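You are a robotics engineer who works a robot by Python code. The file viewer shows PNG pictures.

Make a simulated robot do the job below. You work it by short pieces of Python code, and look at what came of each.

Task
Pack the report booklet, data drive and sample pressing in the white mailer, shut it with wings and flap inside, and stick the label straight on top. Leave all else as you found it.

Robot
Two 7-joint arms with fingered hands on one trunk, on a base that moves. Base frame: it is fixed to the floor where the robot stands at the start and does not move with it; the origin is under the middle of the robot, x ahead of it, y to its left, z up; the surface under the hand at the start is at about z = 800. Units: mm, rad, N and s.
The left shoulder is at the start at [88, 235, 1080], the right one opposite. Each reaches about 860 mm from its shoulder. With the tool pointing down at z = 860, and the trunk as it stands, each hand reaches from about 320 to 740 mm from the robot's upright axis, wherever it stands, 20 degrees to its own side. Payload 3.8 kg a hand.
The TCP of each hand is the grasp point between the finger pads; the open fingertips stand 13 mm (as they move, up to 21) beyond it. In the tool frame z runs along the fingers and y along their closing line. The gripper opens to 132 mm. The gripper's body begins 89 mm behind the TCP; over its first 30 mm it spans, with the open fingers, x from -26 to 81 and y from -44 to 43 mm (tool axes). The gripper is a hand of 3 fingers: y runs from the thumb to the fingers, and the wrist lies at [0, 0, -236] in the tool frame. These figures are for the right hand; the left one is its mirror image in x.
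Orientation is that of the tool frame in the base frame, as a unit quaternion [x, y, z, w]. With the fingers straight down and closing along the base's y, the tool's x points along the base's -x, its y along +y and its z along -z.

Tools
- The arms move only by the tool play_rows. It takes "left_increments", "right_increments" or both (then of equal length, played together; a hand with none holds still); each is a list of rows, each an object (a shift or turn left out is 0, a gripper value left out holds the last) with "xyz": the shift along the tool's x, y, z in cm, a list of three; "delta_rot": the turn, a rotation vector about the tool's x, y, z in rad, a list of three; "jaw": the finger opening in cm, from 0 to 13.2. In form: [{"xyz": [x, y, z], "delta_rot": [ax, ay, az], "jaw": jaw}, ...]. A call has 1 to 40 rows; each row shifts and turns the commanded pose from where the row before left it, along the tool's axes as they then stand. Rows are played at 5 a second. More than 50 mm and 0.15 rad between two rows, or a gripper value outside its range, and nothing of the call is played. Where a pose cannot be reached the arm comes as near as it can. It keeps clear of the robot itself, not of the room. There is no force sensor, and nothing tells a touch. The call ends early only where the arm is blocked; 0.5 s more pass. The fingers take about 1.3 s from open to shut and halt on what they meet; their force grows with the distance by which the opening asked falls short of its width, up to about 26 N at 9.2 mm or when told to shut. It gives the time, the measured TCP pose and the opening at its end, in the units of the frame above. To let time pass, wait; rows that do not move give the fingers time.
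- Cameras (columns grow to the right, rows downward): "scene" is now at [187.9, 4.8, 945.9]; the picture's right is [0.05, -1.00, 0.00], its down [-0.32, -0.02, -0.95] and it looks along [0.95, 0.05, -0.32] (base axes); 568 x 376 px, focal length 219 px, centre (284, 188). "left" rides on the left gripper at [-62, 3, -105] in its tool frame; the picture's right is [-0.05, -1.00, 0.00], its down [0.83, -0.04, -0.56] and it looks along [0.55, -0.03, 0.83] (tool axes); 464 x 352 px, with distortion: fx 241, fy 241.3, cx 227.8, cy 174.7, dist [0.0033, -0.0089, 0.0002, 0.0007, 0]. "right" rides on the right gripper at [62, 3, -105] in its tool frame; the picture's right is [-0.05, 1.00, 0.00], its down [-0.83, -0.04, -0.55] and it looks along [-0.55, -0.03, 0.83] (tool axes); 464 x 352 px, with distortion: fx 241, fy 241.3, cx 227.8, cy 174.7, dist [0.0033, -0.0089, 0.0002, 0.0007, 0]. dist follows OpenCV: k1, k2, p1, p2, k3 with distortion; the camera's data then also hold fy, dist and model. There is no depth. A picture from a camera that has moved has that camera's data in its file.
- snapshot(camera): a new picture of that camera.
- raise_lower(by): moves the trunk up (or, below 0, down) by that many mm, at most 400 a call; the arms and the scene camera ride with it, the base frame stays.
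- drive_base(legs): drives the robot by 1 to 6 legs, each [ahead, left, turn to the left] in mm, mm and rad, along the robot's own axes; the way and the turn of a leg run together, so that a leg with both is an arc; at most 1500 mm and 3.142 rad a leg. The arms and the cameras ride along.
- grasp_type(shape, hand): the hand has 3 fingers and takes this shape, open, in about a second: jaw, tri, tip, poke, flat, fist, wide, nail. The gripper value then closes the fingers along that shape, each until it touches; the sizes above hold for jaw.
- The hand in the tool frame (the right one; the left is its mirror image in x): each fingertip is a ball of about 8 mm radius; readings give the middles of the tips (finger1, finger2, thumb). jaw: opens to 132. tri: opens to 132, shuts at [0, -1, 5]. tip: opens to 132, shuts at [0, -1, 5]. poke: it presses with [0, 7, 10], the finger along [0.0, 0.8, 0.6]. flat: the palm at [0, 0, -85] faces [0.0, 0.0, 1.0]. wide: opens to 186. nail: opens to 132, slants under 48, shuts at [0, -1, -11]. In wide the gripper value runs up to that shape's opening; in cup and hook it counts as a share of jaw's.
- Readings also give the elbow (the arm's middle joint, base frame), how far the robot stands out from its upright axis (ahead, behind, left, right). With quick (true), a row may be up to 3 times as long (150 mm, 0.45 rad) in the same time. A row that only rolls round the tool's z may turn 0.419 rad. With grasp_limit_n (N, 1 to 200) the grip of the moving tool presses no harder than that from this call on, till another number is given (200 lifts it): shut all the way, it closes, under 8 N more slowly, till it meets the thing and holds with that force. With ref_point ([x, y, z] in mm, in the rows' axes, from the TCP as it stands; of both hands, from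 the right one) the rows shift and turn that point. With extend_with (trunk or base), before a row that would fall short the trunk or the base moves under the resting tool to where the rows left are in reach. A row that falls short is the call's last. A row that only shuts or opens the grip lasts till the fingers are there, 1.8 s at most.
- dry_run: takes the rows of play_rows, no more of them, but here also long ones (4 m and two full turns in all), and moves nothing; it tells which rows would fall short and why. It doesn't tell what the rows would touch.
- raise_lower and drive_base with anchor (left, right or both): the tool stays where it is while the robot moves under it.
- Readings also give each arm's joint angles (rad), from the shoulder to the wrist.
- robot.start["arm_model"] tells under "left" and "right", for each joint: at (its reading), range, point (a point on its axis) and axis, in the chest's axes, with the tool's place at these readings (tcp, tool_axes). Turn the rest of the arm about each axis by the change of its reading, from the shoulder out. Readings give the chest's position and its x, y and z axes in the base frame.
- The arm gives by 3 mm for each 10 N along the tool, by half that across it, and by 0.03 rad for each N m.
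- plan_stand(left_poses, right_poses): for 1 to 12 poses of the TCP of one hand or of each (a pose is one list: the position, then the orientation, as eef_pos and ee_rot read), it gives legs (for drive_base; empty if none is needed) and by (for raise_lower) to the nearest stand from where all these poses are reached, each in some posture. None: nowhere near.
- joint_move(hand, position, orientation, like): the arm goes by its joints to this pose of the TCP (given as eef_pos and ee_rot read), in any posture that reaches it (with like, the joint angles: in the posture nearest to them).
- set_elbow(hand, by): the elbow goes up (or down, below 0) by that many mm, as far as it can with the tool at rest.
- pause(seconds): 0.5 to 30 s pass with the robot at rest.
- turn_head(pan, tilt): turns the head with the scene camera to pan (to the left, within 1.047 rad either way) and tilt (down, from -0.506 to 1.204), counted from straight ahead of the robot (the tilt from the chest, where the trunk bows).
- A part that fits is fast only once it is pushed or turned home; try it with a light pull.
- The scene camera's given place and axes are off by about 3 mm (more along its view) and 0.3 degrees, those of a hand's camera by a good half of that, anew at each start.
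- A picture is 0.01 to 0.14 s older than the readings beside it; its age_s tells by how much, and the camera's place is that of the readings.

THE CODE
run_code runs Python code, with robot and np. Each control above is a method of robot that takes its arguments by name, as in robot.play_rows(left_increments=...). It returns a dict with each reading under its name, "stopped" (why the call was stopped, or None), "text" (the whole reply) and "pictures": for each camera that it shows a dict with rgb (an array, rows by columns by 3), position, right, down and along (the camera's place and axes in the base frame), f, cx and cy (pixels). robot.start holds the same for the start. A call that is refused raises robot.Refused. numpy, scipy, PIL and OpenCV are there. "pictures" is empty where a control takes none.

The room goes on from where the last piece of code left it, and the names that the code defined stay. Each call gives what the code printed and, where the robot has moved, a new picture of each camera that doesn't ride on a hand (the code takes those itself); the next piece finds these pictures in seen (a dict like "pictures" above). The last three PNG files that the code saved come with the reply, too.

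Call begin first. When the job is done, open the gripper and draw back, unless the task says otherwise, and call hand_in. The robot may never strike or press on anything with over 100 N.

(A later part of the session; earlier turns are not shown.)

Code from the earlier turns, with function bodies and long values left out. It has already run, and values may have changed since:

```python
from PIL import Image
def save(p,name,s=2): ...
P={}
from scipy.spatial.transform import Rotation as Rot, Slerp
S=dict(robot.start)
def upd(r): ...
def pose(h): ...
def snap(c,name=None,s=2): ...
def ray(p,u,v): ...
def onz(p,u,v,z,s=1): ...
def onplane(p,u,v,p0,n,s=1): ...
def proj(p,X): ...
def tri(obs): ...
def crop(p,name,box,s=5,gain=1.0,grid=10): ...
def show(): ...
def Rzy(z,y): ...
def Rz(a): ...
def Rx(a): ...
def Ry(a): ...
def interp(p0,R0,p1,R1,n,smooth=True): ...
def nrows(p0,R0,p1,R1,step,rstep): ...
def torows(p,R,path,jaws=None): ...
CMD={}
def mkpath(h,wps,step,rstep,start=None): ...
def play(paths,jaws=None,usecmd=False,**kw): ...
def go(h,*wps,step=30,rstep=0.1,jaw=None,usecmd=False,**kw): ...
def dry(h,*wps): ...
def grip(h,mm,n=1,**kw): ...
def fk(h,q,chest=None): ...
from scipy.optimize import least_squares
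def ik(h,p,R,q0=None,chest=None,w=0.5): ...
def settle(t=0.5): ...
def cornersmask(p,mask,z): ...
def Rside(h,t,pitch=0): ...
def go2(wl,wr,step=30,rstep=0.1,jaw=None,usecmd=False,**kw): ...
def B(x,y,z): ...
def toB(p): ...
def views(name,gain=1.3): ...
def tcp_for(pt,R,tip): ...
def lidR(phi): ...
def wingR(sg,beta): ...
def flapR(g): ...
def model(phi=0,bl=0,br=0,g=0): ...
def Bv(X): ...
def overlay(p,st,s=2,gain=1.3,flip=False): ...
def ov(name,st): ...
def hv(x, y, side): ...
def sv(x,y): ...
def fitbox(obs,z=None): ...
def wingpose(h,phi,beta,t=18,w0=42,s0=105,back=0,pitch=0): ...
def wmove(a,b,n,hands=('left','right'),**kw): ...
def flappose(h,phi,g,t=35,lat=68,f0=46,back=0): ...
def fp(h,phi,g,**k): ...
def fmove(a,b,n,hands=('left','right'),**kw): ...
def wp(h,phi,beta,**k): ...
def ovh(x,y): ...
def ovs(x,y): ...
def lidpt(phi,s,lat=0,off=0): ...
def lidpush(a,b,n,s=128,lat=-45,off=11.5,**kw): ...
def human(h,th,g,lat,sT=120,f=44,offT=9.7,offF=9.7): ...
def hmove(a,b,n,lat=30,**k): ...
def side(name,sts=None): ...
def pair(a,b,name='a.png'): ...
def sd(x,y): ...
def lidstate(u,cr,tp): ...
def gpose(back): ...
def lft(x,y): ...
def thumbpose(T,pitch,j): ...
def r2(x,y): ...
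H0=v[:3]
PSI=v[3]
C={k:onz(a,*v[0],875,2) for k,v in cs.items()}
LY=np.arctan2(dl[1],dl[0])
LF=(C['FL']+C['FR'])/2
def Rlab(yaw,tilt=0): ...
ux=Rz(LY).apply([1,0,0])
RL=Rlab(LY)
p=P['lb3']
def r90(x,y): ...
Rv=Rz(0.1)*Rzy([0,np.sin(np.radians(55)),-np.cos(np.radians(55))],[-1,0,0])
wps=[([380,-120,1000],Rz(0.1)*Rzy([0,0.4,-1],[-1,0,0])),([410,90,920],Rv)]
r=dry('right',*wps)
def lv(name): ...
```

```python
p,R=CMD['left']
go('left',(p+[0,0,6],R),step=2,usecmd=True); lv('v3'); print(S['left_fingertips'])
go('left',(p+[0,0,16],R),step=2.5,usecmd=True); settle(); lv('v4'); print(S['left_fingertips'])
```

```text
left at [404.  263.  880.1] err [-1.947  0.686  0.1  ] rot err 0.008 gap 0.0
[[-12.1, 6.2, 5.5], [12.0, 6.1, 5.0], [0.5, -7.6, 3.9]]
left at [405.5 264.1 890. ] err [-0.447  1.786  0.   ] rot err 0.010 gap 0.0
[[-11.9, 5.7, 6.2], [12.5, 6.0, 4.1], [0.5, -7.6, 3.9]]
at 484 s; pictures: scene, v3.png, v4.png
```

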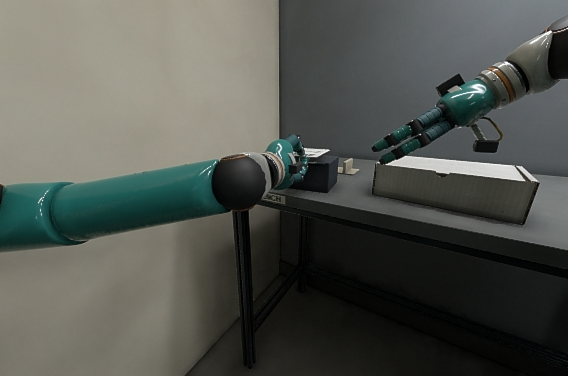

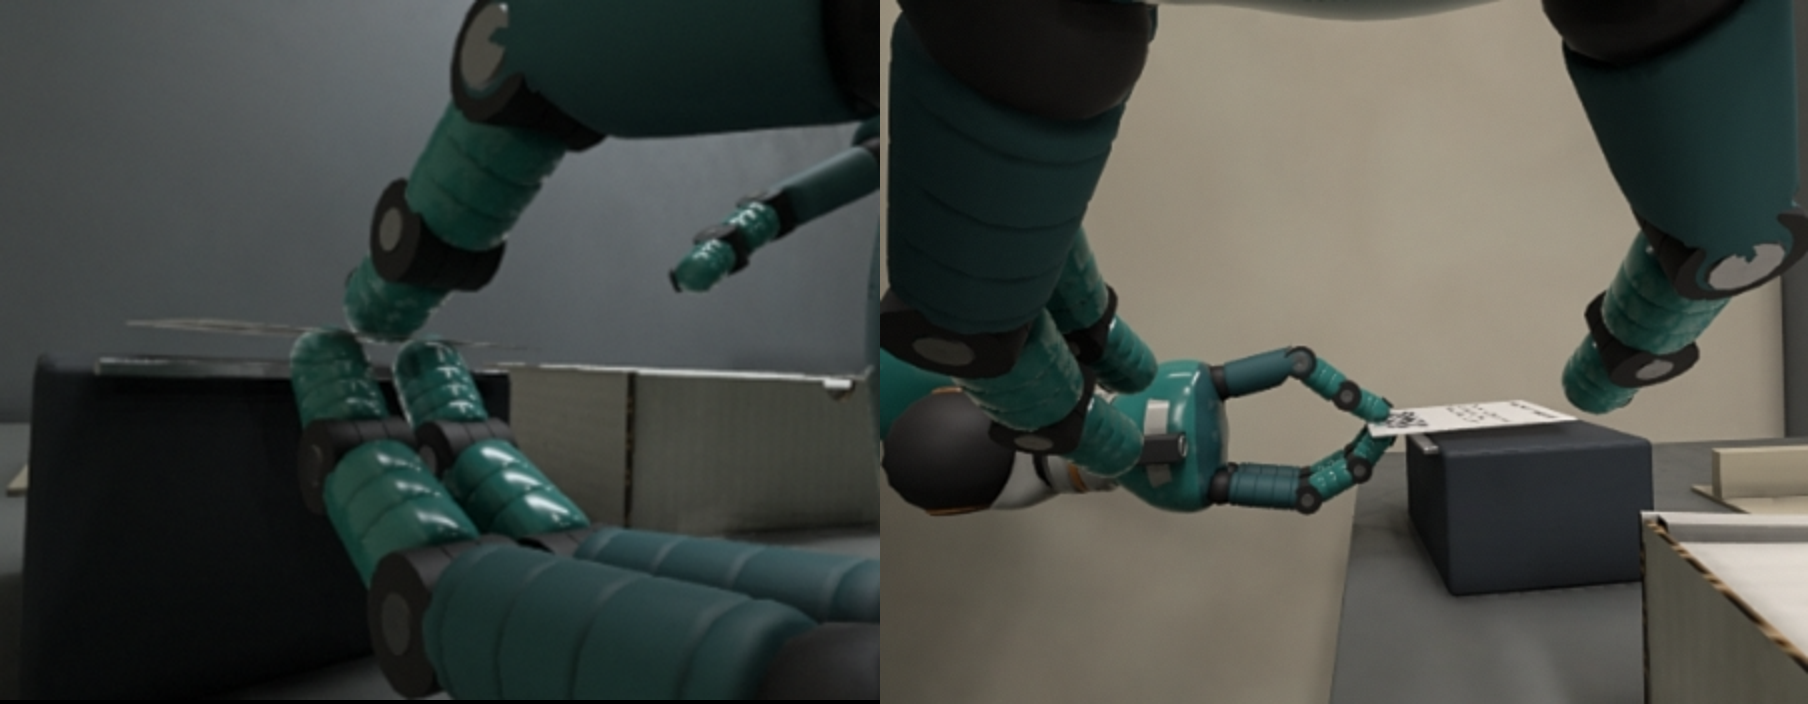

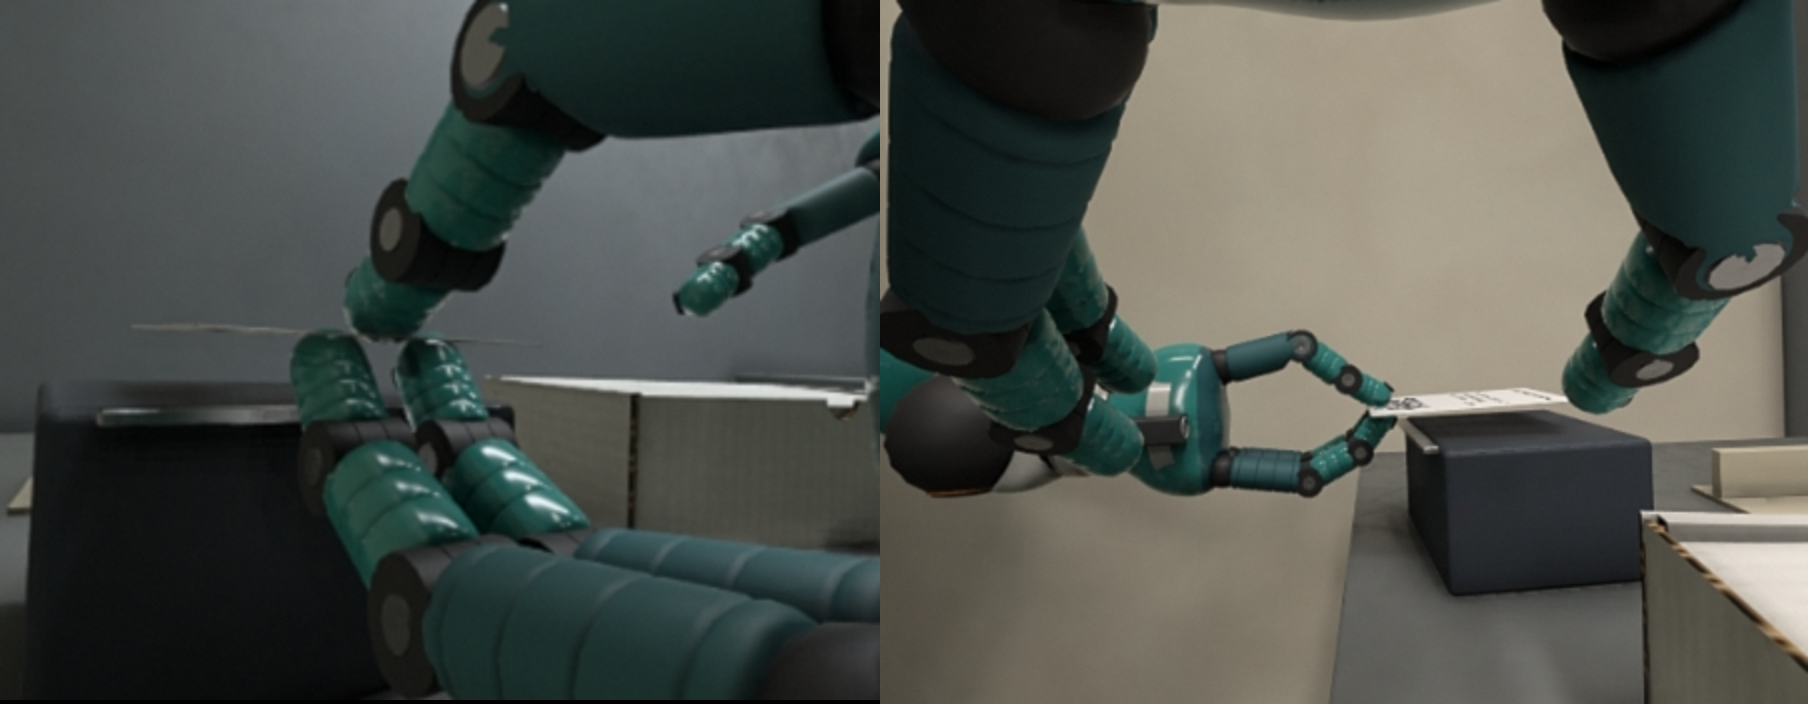

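```python
go('right',([400,-150,980],Rv),([370,-260,980],Rv),step=25)
p,R=CMD['left']; go('left',(p+[0,0,75],R),step=10,usecmd=True)
go('left',([430,120,960],Rlab(0,8)),step=15)
r=upd(robot.drive_base(legs=[[95,0,-0.04]]))
LL=114.6
def labpose(far,alpha,dyaw=0):
    R=Rlab(PSI+dyaw,alpha); return B(*far)-R.apply([0,-0.8,LL-4.5]),R
wps=[labpose((-15,0,45),15),labpose((-15,0,15),21)]
r=dry('left',*wps,labpose((-15,0,0),21))
Rv2=Rside('right',35)
r2_=dry('right',(B(-80,-170,70),Rv2))
if 'every row' in r['text']:
    go('left',*wps,step=12); go('right',(B(-80,-170,70),Rv2),step=20,jaw=132); settle(); lv('v5'); show()
upd(robot.turn_head(pan=0,tilt=0.3))
```

```text
right at [ 371.6 -257.2  981.3] err [1.6 2.8 1.3] rot err 0.002 gap 108.6
left at [404.4 263.  965.2] err [-1.547  0.686  0.2  ] rot err 0.008 gap 0.0
left at [428.6 120.5 961.6] err [-1.4  0.5  1.6] rot err 0.008 gap 0.0
every row is in reach
left fingertips at the last pose, as now bent (base frame): [[521.0, 3.0, 905.0], [517.0, -21.0, 904.0], [523.0, -9.0, 917.0]]
every row is in reach
right fingertips at the last pose, as now bent (base frame): [[470.0, -180.0, 932.0], [472.0, -161.0, 946.0], [597.0, -186.0, 940.0]]
left at [516.2  -6.1 927. ] err [-0.279  2.039  0.113] rot err 0.004 gap 0.0
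right at [ 534.5 -180.1  942.3] err [ 0.23   1.34  -0.877] rot err 0.008 gap 131.8
left [516.4  -6.  927. ] x [-0.116 -0.993 -0.001] y [-0.352  0.042 -0.935] z [ 0.929 -0.108 -0.355] gap 0.0 q [1.155, 0.508, -0.679, 2.044, -0.148, -1.52, -2.162]
right [ 534.5 -180.3  942.3] x [-0.095 -0.811 -0.578] y [-0.993  0.115  0.001] z [ 0.066  0.574 -0.816] gap 131.8 q [1.705, 0.862, -0.791, 1.058, 1.798, -1.499, -2.552]
t 499.1 base [-106.2, -16.7, -0.077] trunk [-391.0, 90.0]
at 501 s; pictures: scene, v5.png
```

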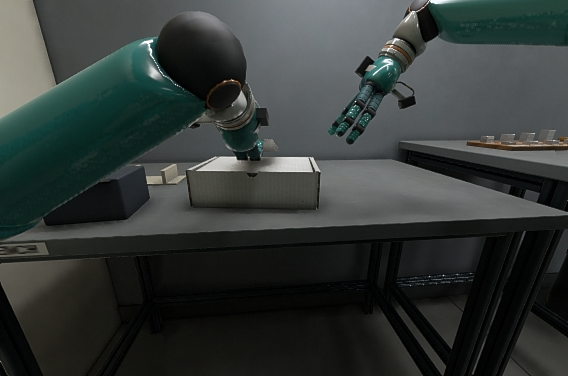

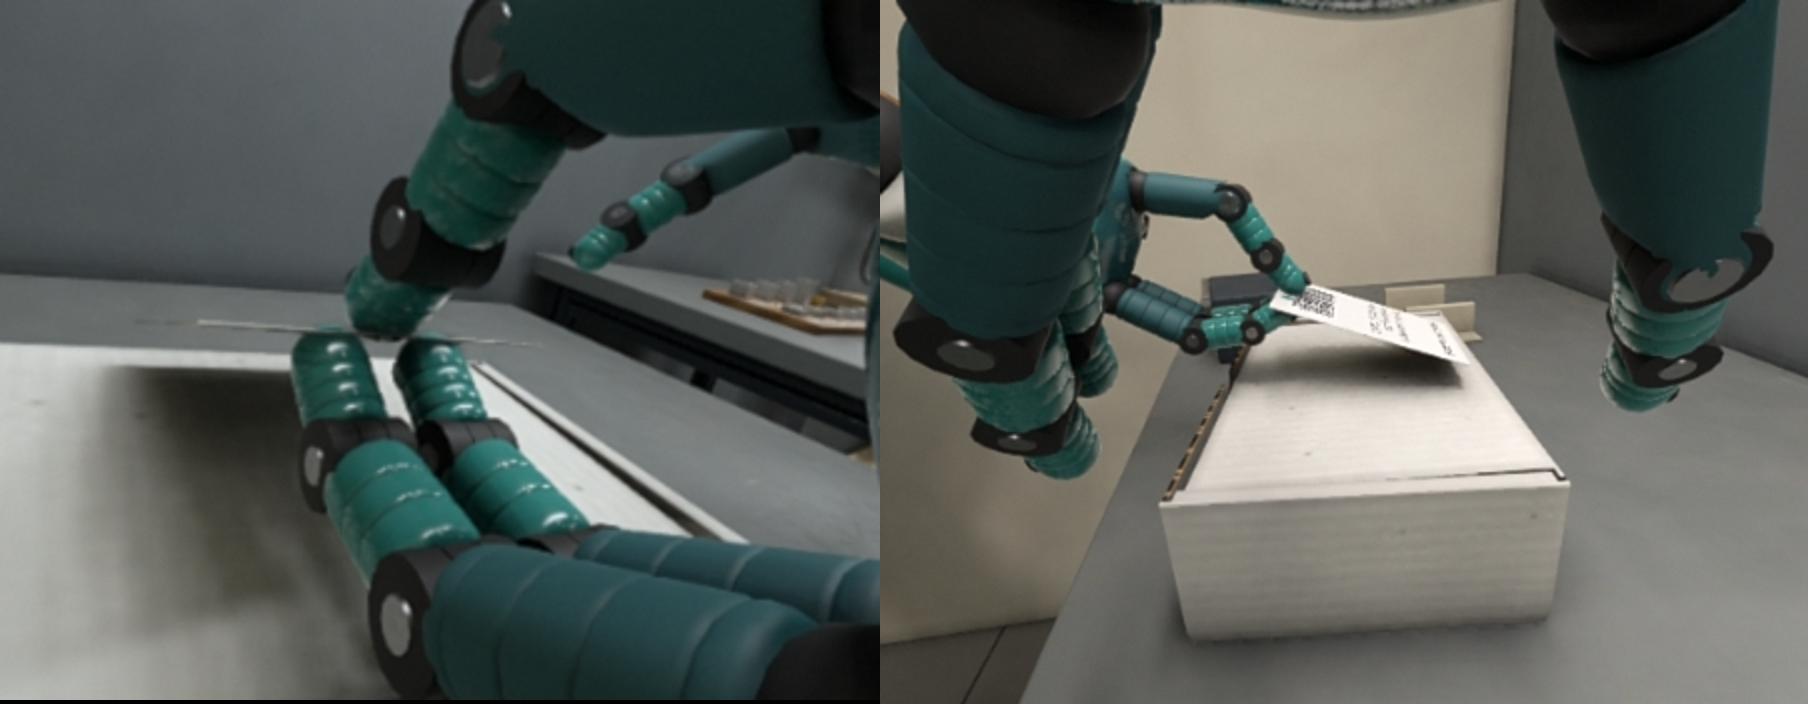

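```python
tg=(B(-70,-95,105),Rside('right',8)); r=dry('right',tg)
if 'every row' in r['text']: go('right',tg,step=15)
settle(1); p=snap('right'); P['v6']=p; show()
crop(p,'a',(110,60,370,300),5,1.0)
```

```text
every row is in reach
right fingertips at the last pose, as now bent (base frame): [[478.0, -111.0, 973.0], [480.0, -87.0, 976.0], [627.0, -117.0, 975.0]]
right at [ 551.4 -108.   980.2] err [-1.632  0.139  2.023] rot err 0.001 gap 131.8
left [516.4  -6.  927. ] x [-0.116 -0.993 -0.001] y [-0.352  0.042 -0.935] z [ 0.929 -0.108 -0.355] gap 0.0 q [1.155, 0.508, -0.679, 2.044, -0.148, -1.52, -2.162]
right [ 551.5 -107.6  980.1] x [-0.115 -0.983 -0.14 ] y [-0.993  0.116 -0.002] z [ 0.018  0.139 -0.99 ] gap 131.8 q [2.1, 0.473, -1.049, 0.604, 1.531, -1.733, -2.492]
t 503.2 base [-106.2, -16.7, -0.077] trunk [-391.0, 90.0]
at 503 s; pictures: scene, a.png
```

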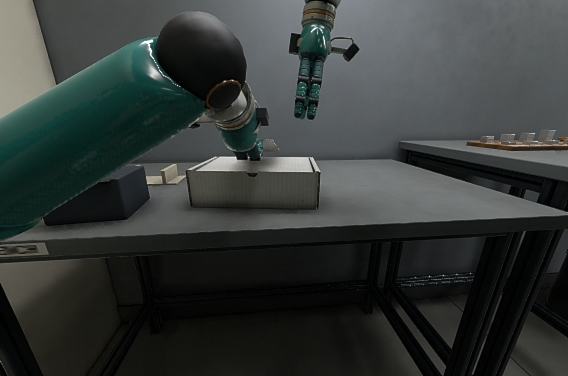

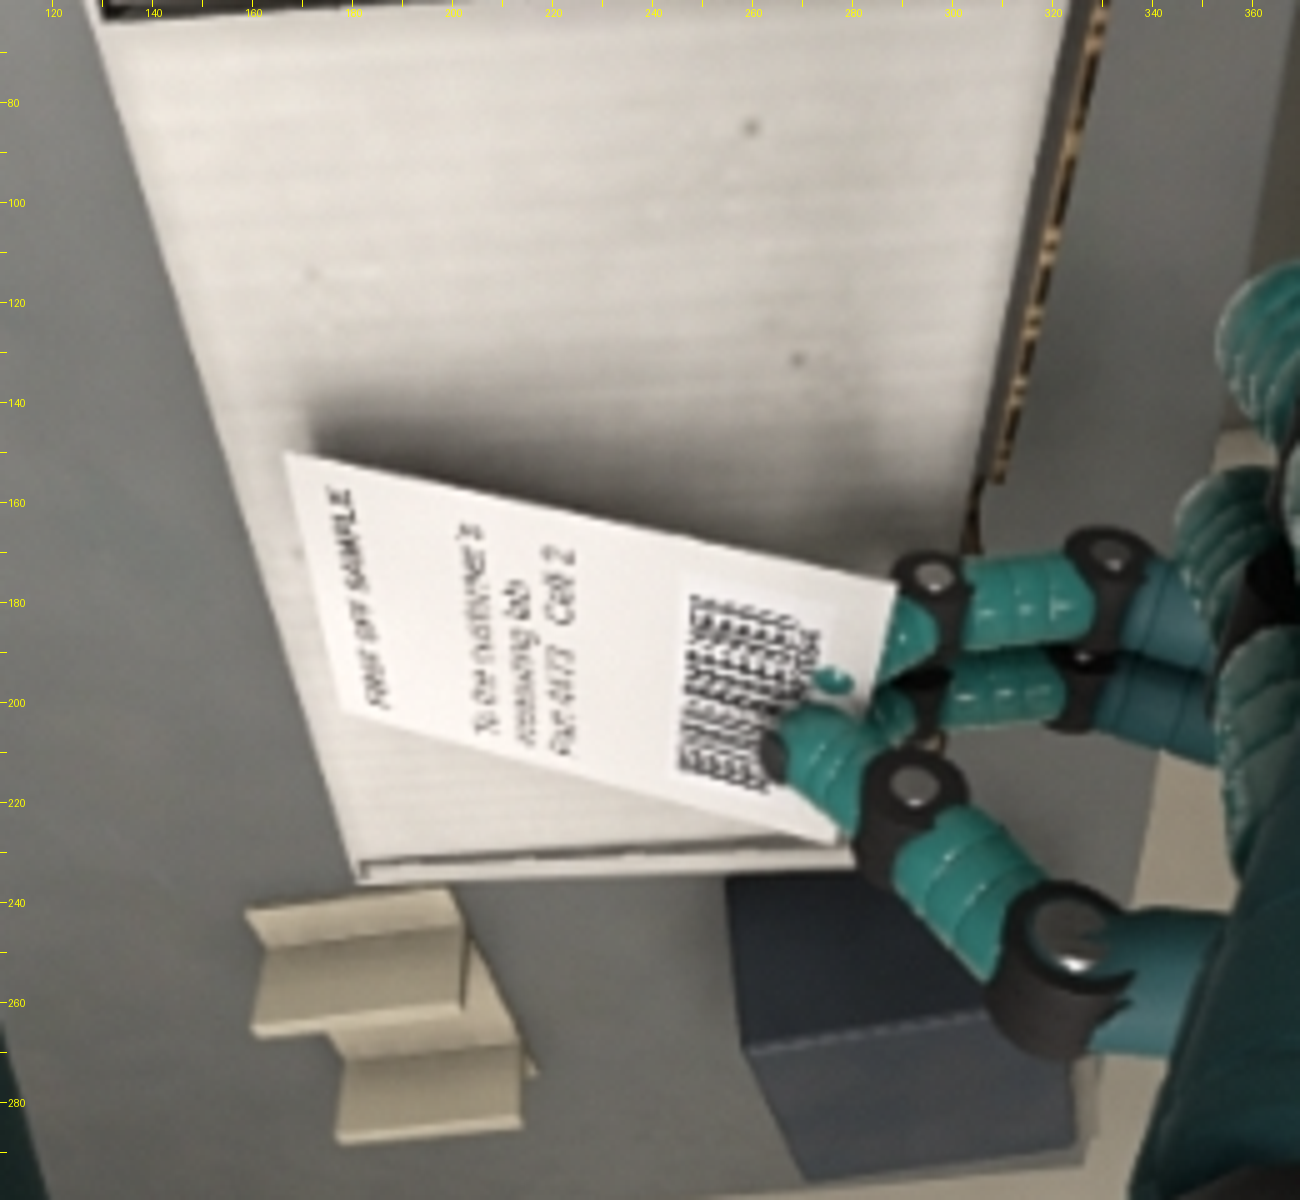

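```python
p=P['v6']
def c5(x,y): return 110+x/5-0.5,60+y/5-0.5
e1=onz(p,*c5(97,25),875); e2=onz(p,*c5(357,884),875); d=e2-e1; print('box back edge',toB(e1),toB(e2),'yaw',np.arctan2(-d[0],d[1]))
pl,Rl=pose('left'); n=Rl.apply([0,1,0]); p0=pl+Rl.apply([0,-0.8,0])
Q={k:onplane(p,*c5(*uv),p0,n) for k,uv in {'farR':(285,452),'farL':(340,711),'nearR':(897,581),'nearL':(835,843)}.items()}
for k in Q: print(k,toB(Q[k]))
d=Q['farL']-Q['farR']; print('far edge yaw',np.arctan2(-d[0],d[1])); d=Q['nearL']-Q['nearR']; print('near edge yaw',np.arctan2(-d[0],d[1]),PSI)
q=P['v5r']
def v5(x,y): return 464-(x-880)/2-0.5,352-y/2-0.5
for k,uv,u2 in (('farR',(1469,363),(285,452)),('nearR',(1272,304),(897,581))):
    X,e=tri([(q,*v5(*uv),1),(p,*c5(*u2),1)]); print(k,toB(X),e)
X,e=tri([(q,*v5(1440,314),1),(p,*c5(357,884),1)]); print('box BL',toB(X),e)
```

```text
box back edge [   5.379 -112.398    1.823] [  7.105 123.362   1.823] yaw -0.12535226949729555
farR [ -9.979 -37.027  13.525]
farL [-5.829 38.542 11.979]
nearR [-118.981  -34.489   54.884]
nearL [-115.05    39.544   53.42 ]
far edge yaw -0.17288952906632227
near edge yaw -0.17108110474896773 -0.11803175035204967
farR [-13.393 -42.269  21.053] [0.8, 0.8]
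nearR [-117.661  -35.742   56.115] [0.9, 0.9]
box BL [  8.35  130.296  -2.93 ] [0.7, 0.7]
at 503 s; pictures: none, as the robot has not moved
```

```python
LP={'farR':(0,-38.25,0),'farL':(0,38.25,0),'nearR':(-LL,-38.25,0),'nearL':(-LL,38.25,0)}
def fitlabel(obs,flat=None):
    def f(v):
        R=Rot.from_euler('ZYX',v[3:]); e=[]
        for p,uv,k in obs: e+=list(proj(p,Bv(v[:3]+R.apply(LP[k])))[0]-uv)
        if flat is not None: e+=[100*(v[4]+0.02),100*v[5]]
        return np.array(e)
    s=least_squares(f,[-15,0,15,0,0.36,0]); print('far mid',s.x[:3],'yaw,pitch,roll',s.x[3:],np.round(s.fun,1)); return s.x
ob=[(p,c5(*uv),k) for k,uv in {'farR':(285,452),'farL':(340,711),'nearR':(897,581),'nearL':(835,843)}.items()]
v=fitlabel(ob); v=fitlabel(ob+[(q,v5(1469,363),'farR'),(q,v5(1272,304),'nearR')])
go('left',labpose((-14,-2,10),21,dyaw=0.045),step=4,usecmd=True); settle(1); p=snap('right'); P['v7']=p; crop(p,'a',(110,60,370,300),5,1.0)
```

```text
far mid [-9.026 -1.623 15.7  ] yaw,pitch,roll [-0.065  0.319 -0.038] [-0.2 -0.2  0.4  0.3  0.1  0.1 -0.3 -0.1]
far mid [-9.151 -1.641 16.21 ] yaw,pitch,roll [-0.061  0.326 -0.051] [-0.6  0.4  0.7  0.3  0.1  1.1  0.1  0.1 -2.3 -1.5  2.  -0.5]
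left at [516.2 -15.6 921.8] err [-0.595 -0.74  -0.087] rot err 0.003 gap 0.0
at 505 s; pictures: scene, a.png
```

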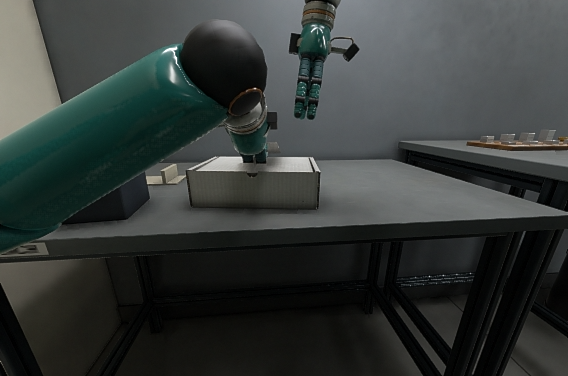

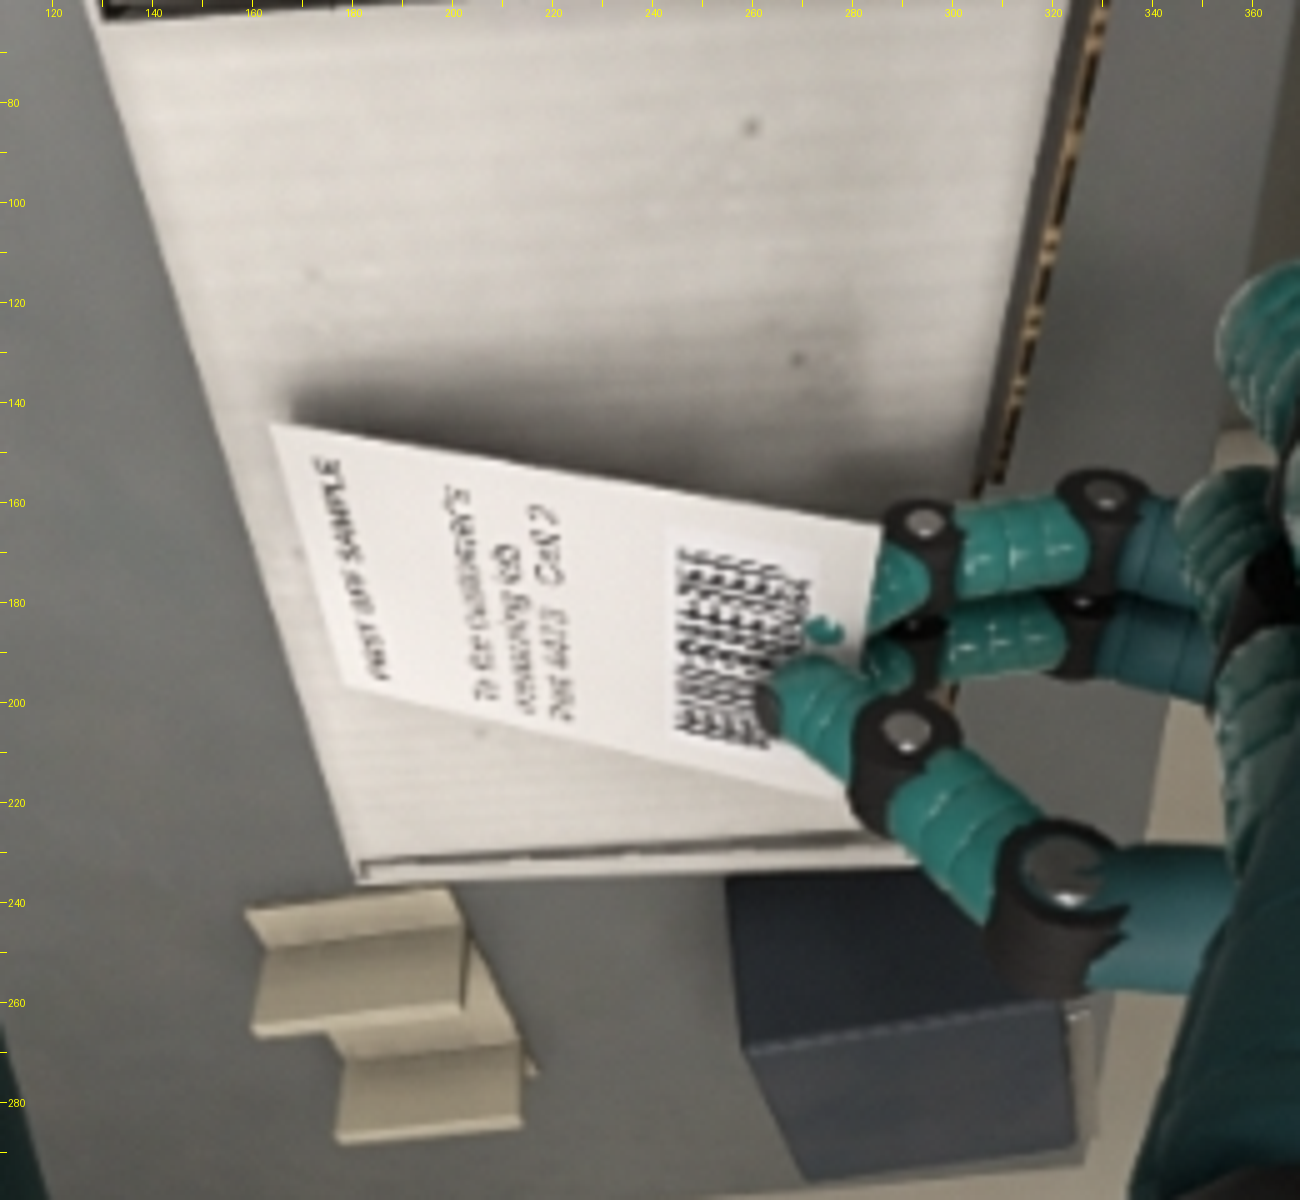

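```python
p=P['v7']; a1=onz(p,*c5(270,423),H0[2]+11); a2=onz(p,*c5(343,686),H0[2]+11); d=a2-a1; print('far edge',toB(a1),toB(a2),np.arctan2(-d[0],d[1]),np.linalg.norm(d))
v=fitlabel([(p,c5(*uv),k) for k,uv in {'farR':(270,423),'farL':(343,686),'nearR':(882,526)}.items()])
go('right',(B(-80,-175,50),Rside('right',45)),step=20)
go('left',labpose((-15,-1,3),22,dyaw=0.05),step=2,usecmd=True); settle(); lv('v8')
crop({'rgb':P['v8r']['rgb'][::-1,::-1]},'a',(130,110,330,230),7,1.0)
```

```text
far edge [ -7.729 -42.057  11.   ] [-7.773 31.25  11.   ] -0.11742516100809375 73.30735487607977
far mid [-7.636 -4.786 10.693] yaw,pitch,roll [-0.03   0.307 -0.047] [ 0.  0.  0.  0.  0. -0.]
right at [ 533.1 -188.2  922.1] err [-0.581 -1.795 -1.077] rot err 0.006 gap 131.8
left at [516.7 -15.4 915.6] err [ 0.127 -1.09  -1.08 ] rot err 0.004 gap 0.0
at 508 s; pictures: scene, v8.png, a.png
```

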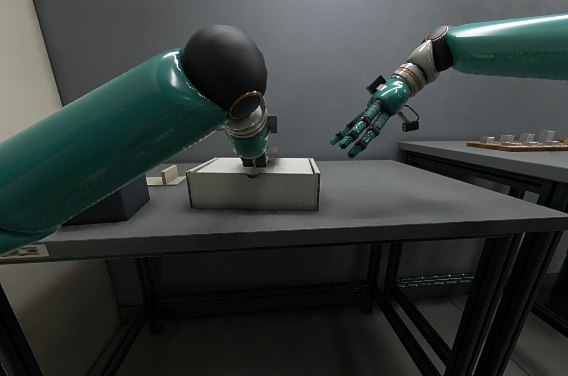

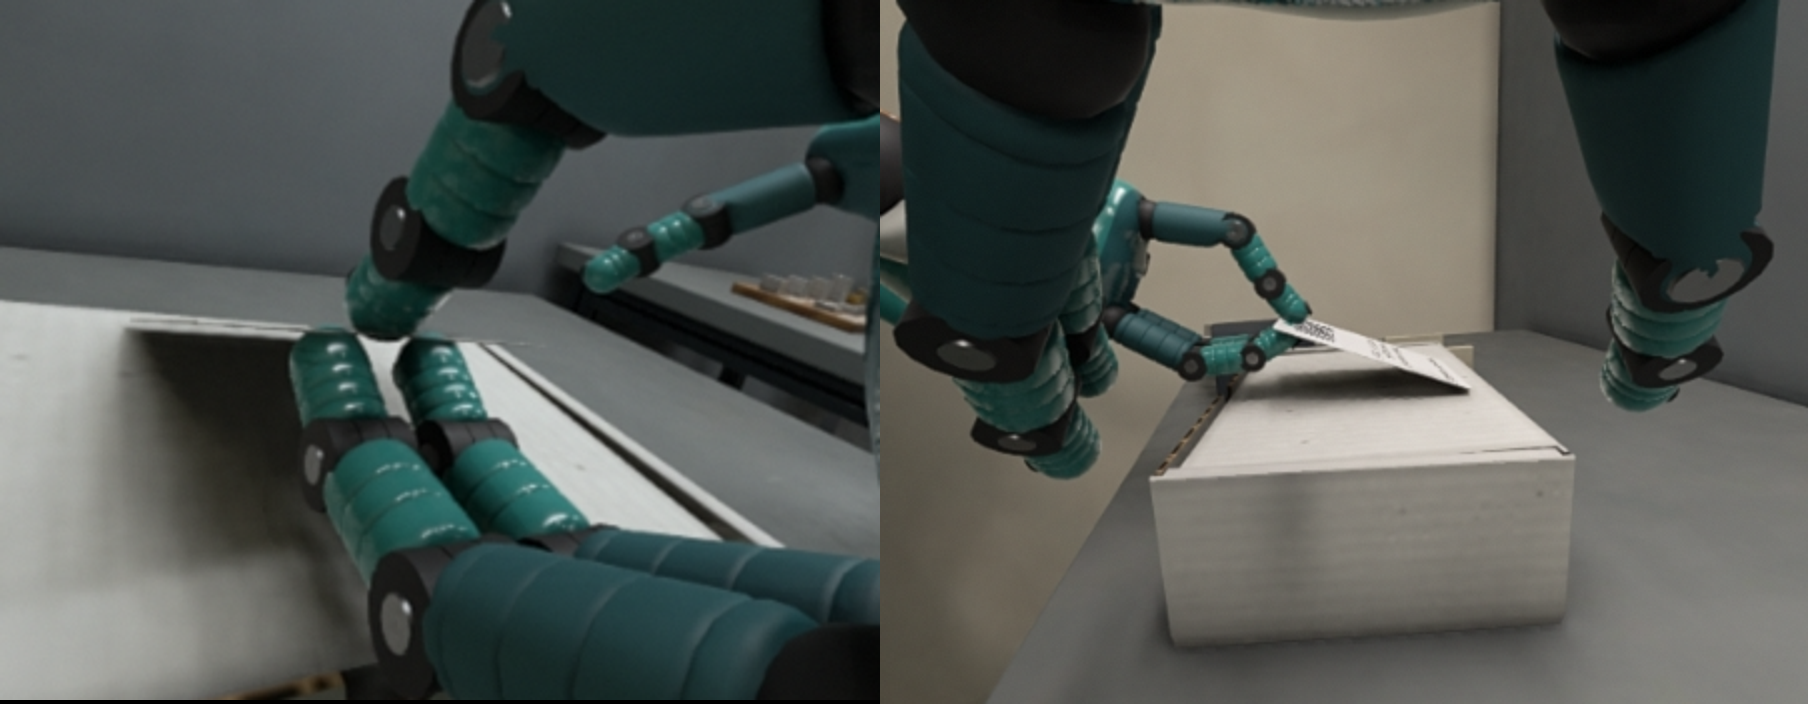

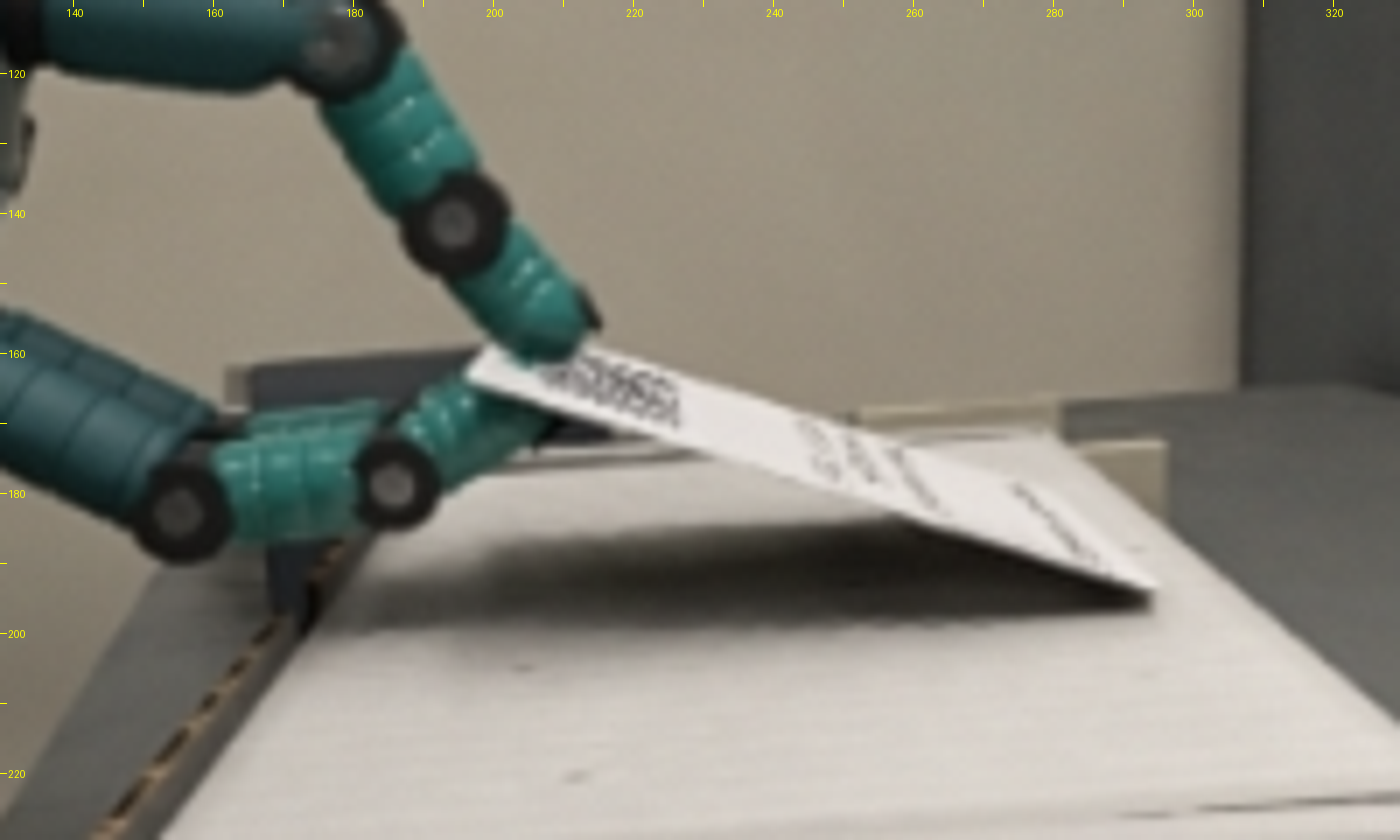

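```python
p,R=CMD['left']; go('left',(p+[0,0,-3.5],R),step=1.2,usecmd=True)
p,R=CMD['left']; F0=p+R.apply([0,6.5,5]); print(toB(F0))
YAW=PSI+0.05; uy=Rz(PSI).apply([1,0,0])
def fpose(F,alpha,j):
    R=Rlab(YAW,alpha); return F-R.apply([0,j/2+7.2,5]),R
js=[4,8,12,16,20,24]
play({'left':[fpose(F0,22+4*(i+1)/6,j) for i,j in enumerate(js)]},{'left':js},usecmd=True); settle(); lv('v9')
F1=F0.copy(); F1[2]=H0[2]+15.5; F1-=uy*3
play({'left':[fpose(F0+(F1-F0)*a**1.5,26+17*a,24) for a in np.linspace(0.1,1,10)]},usecmd=True); settle(); lv('v10')
crop({'rgb':P['v10r']['rgb'][::-1,::-1]},'a',(130,110,330,230),7,1.0)
```

```text
left at [518.1 -15.1 913.1] err [ 1.527 -0.79  -0.08 ] rot err 0.005 gap 0.0
[-115.056   -6.007   32.103]
left at [523.1 -14.8 924.8] err [ 0.418 -0.074  0.071] rot err 0.003 gap 22.9
left at [525.1 -14.1 905.2] err [-0.105  0.648 -0.929] rot err 0.004 gap 23.3
at 514 s; pictures: scene, v9.png, v10.png, a.png
```

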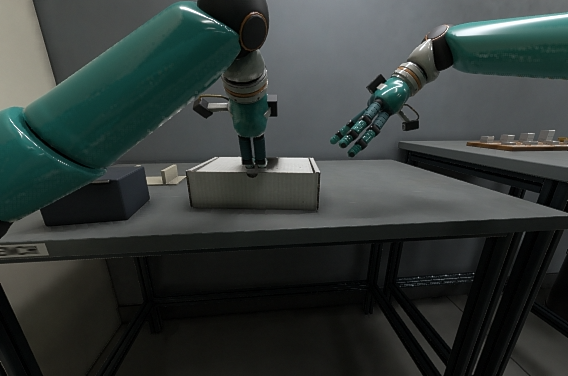

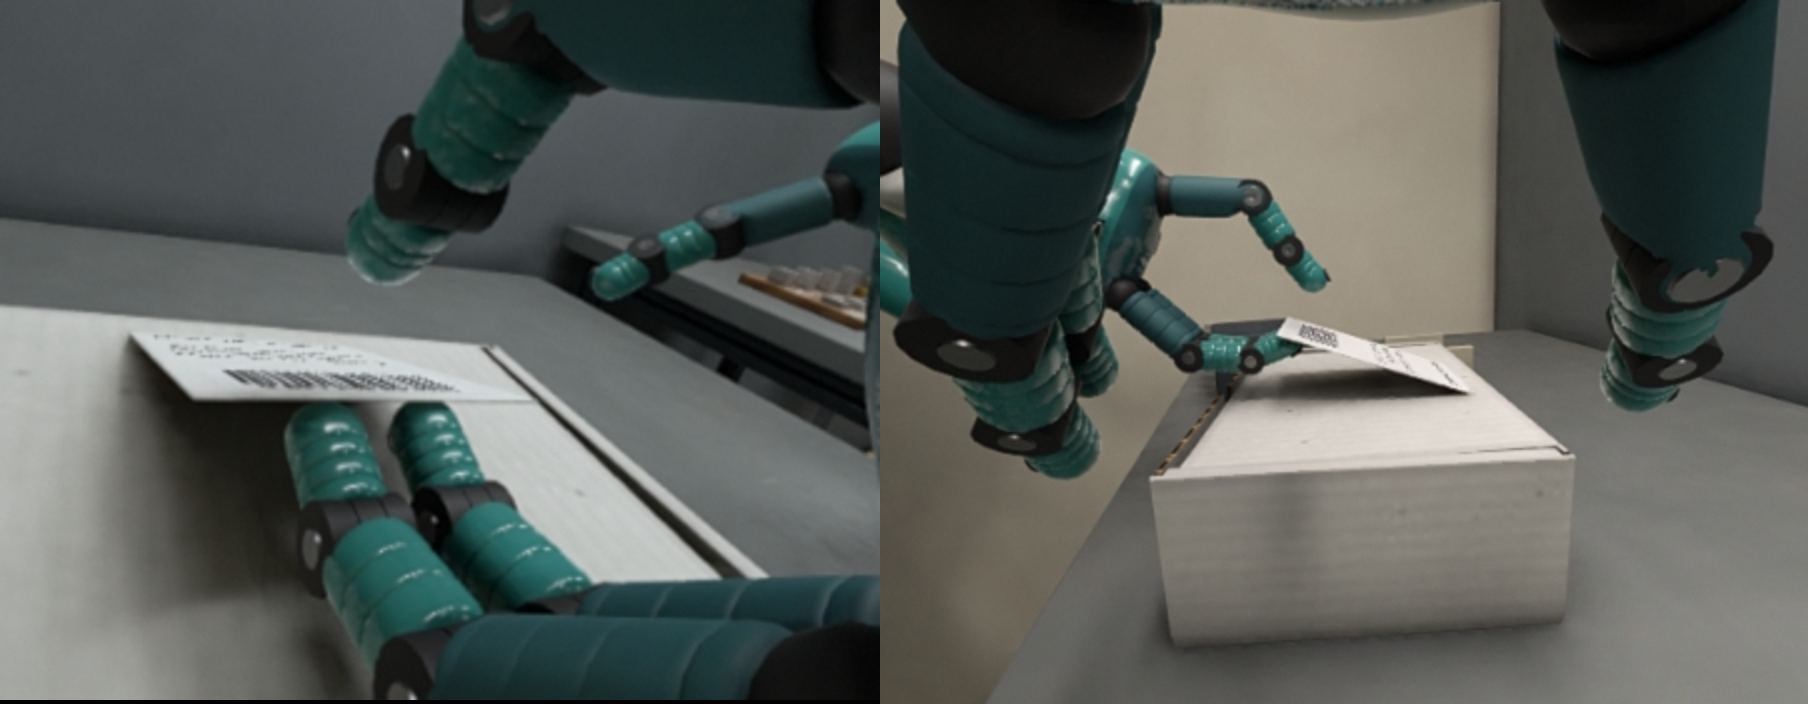

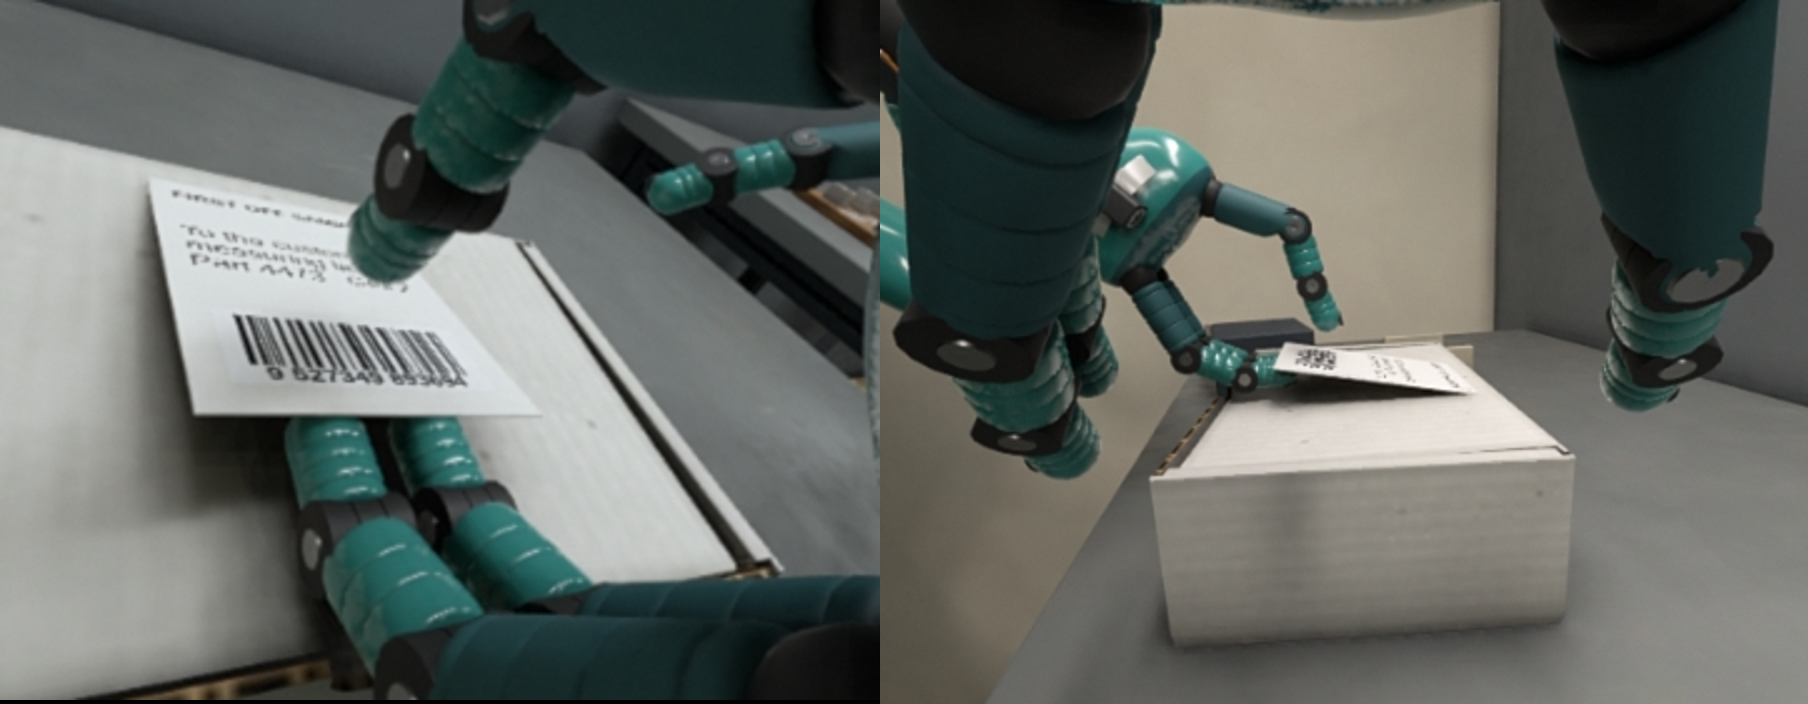

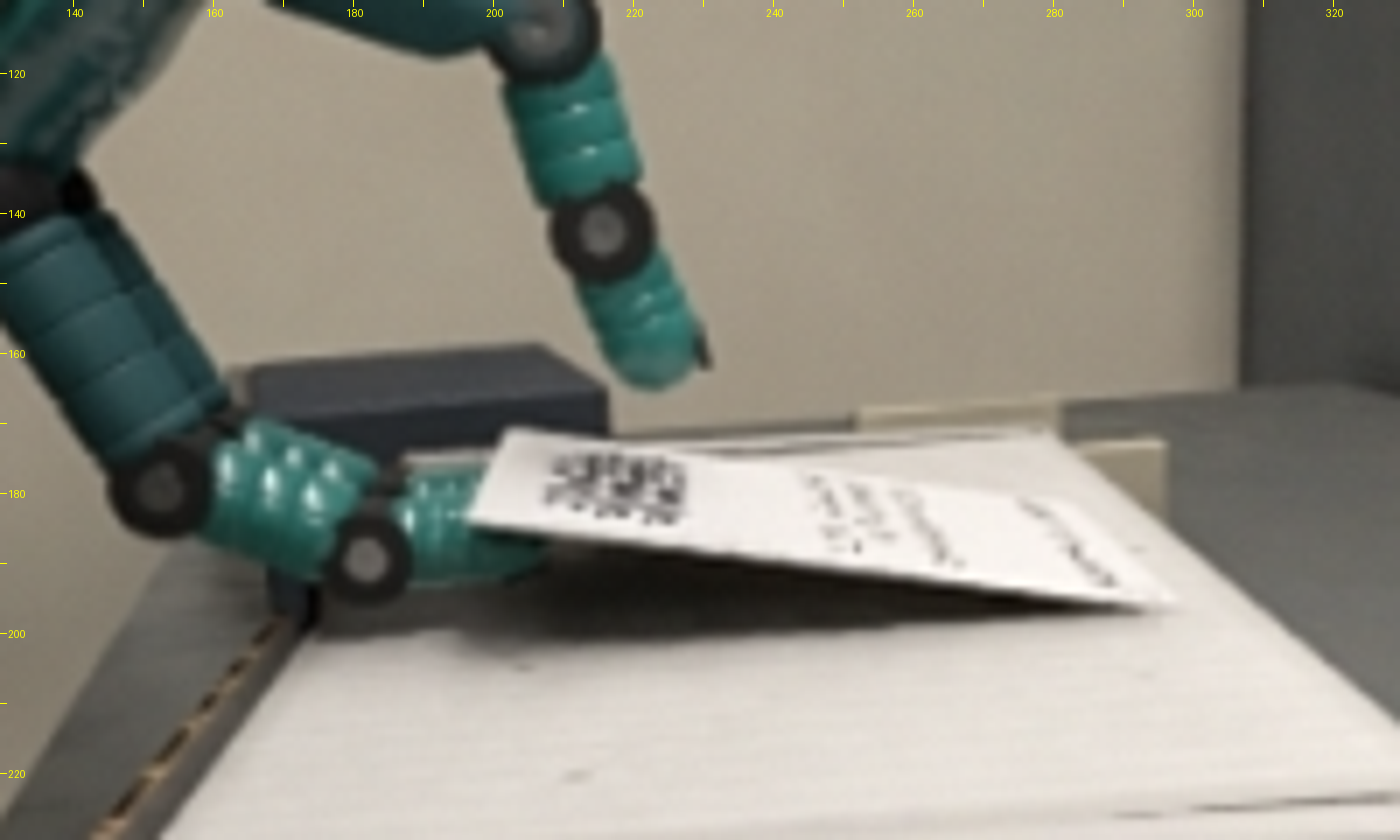

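```python
F2=F1-uy*7
play({'left':[fpose(F1+(F2-F1)*a,43,24) for a in np.linspace(0.25,1,4)]},usecmd=True); settle(); lv('v11')
crop({'rgb':P['v11r']['rgb'][::-1,::-1]},'a',(130,110,330,230),7,1.0)
```

```text
left at [518.7 -13.5 904.2] err [ 0.446  0.424 -1.929] rot err 0.003 gap 23.3
at 516 s; pictures: scene, v11.png, a.png
```

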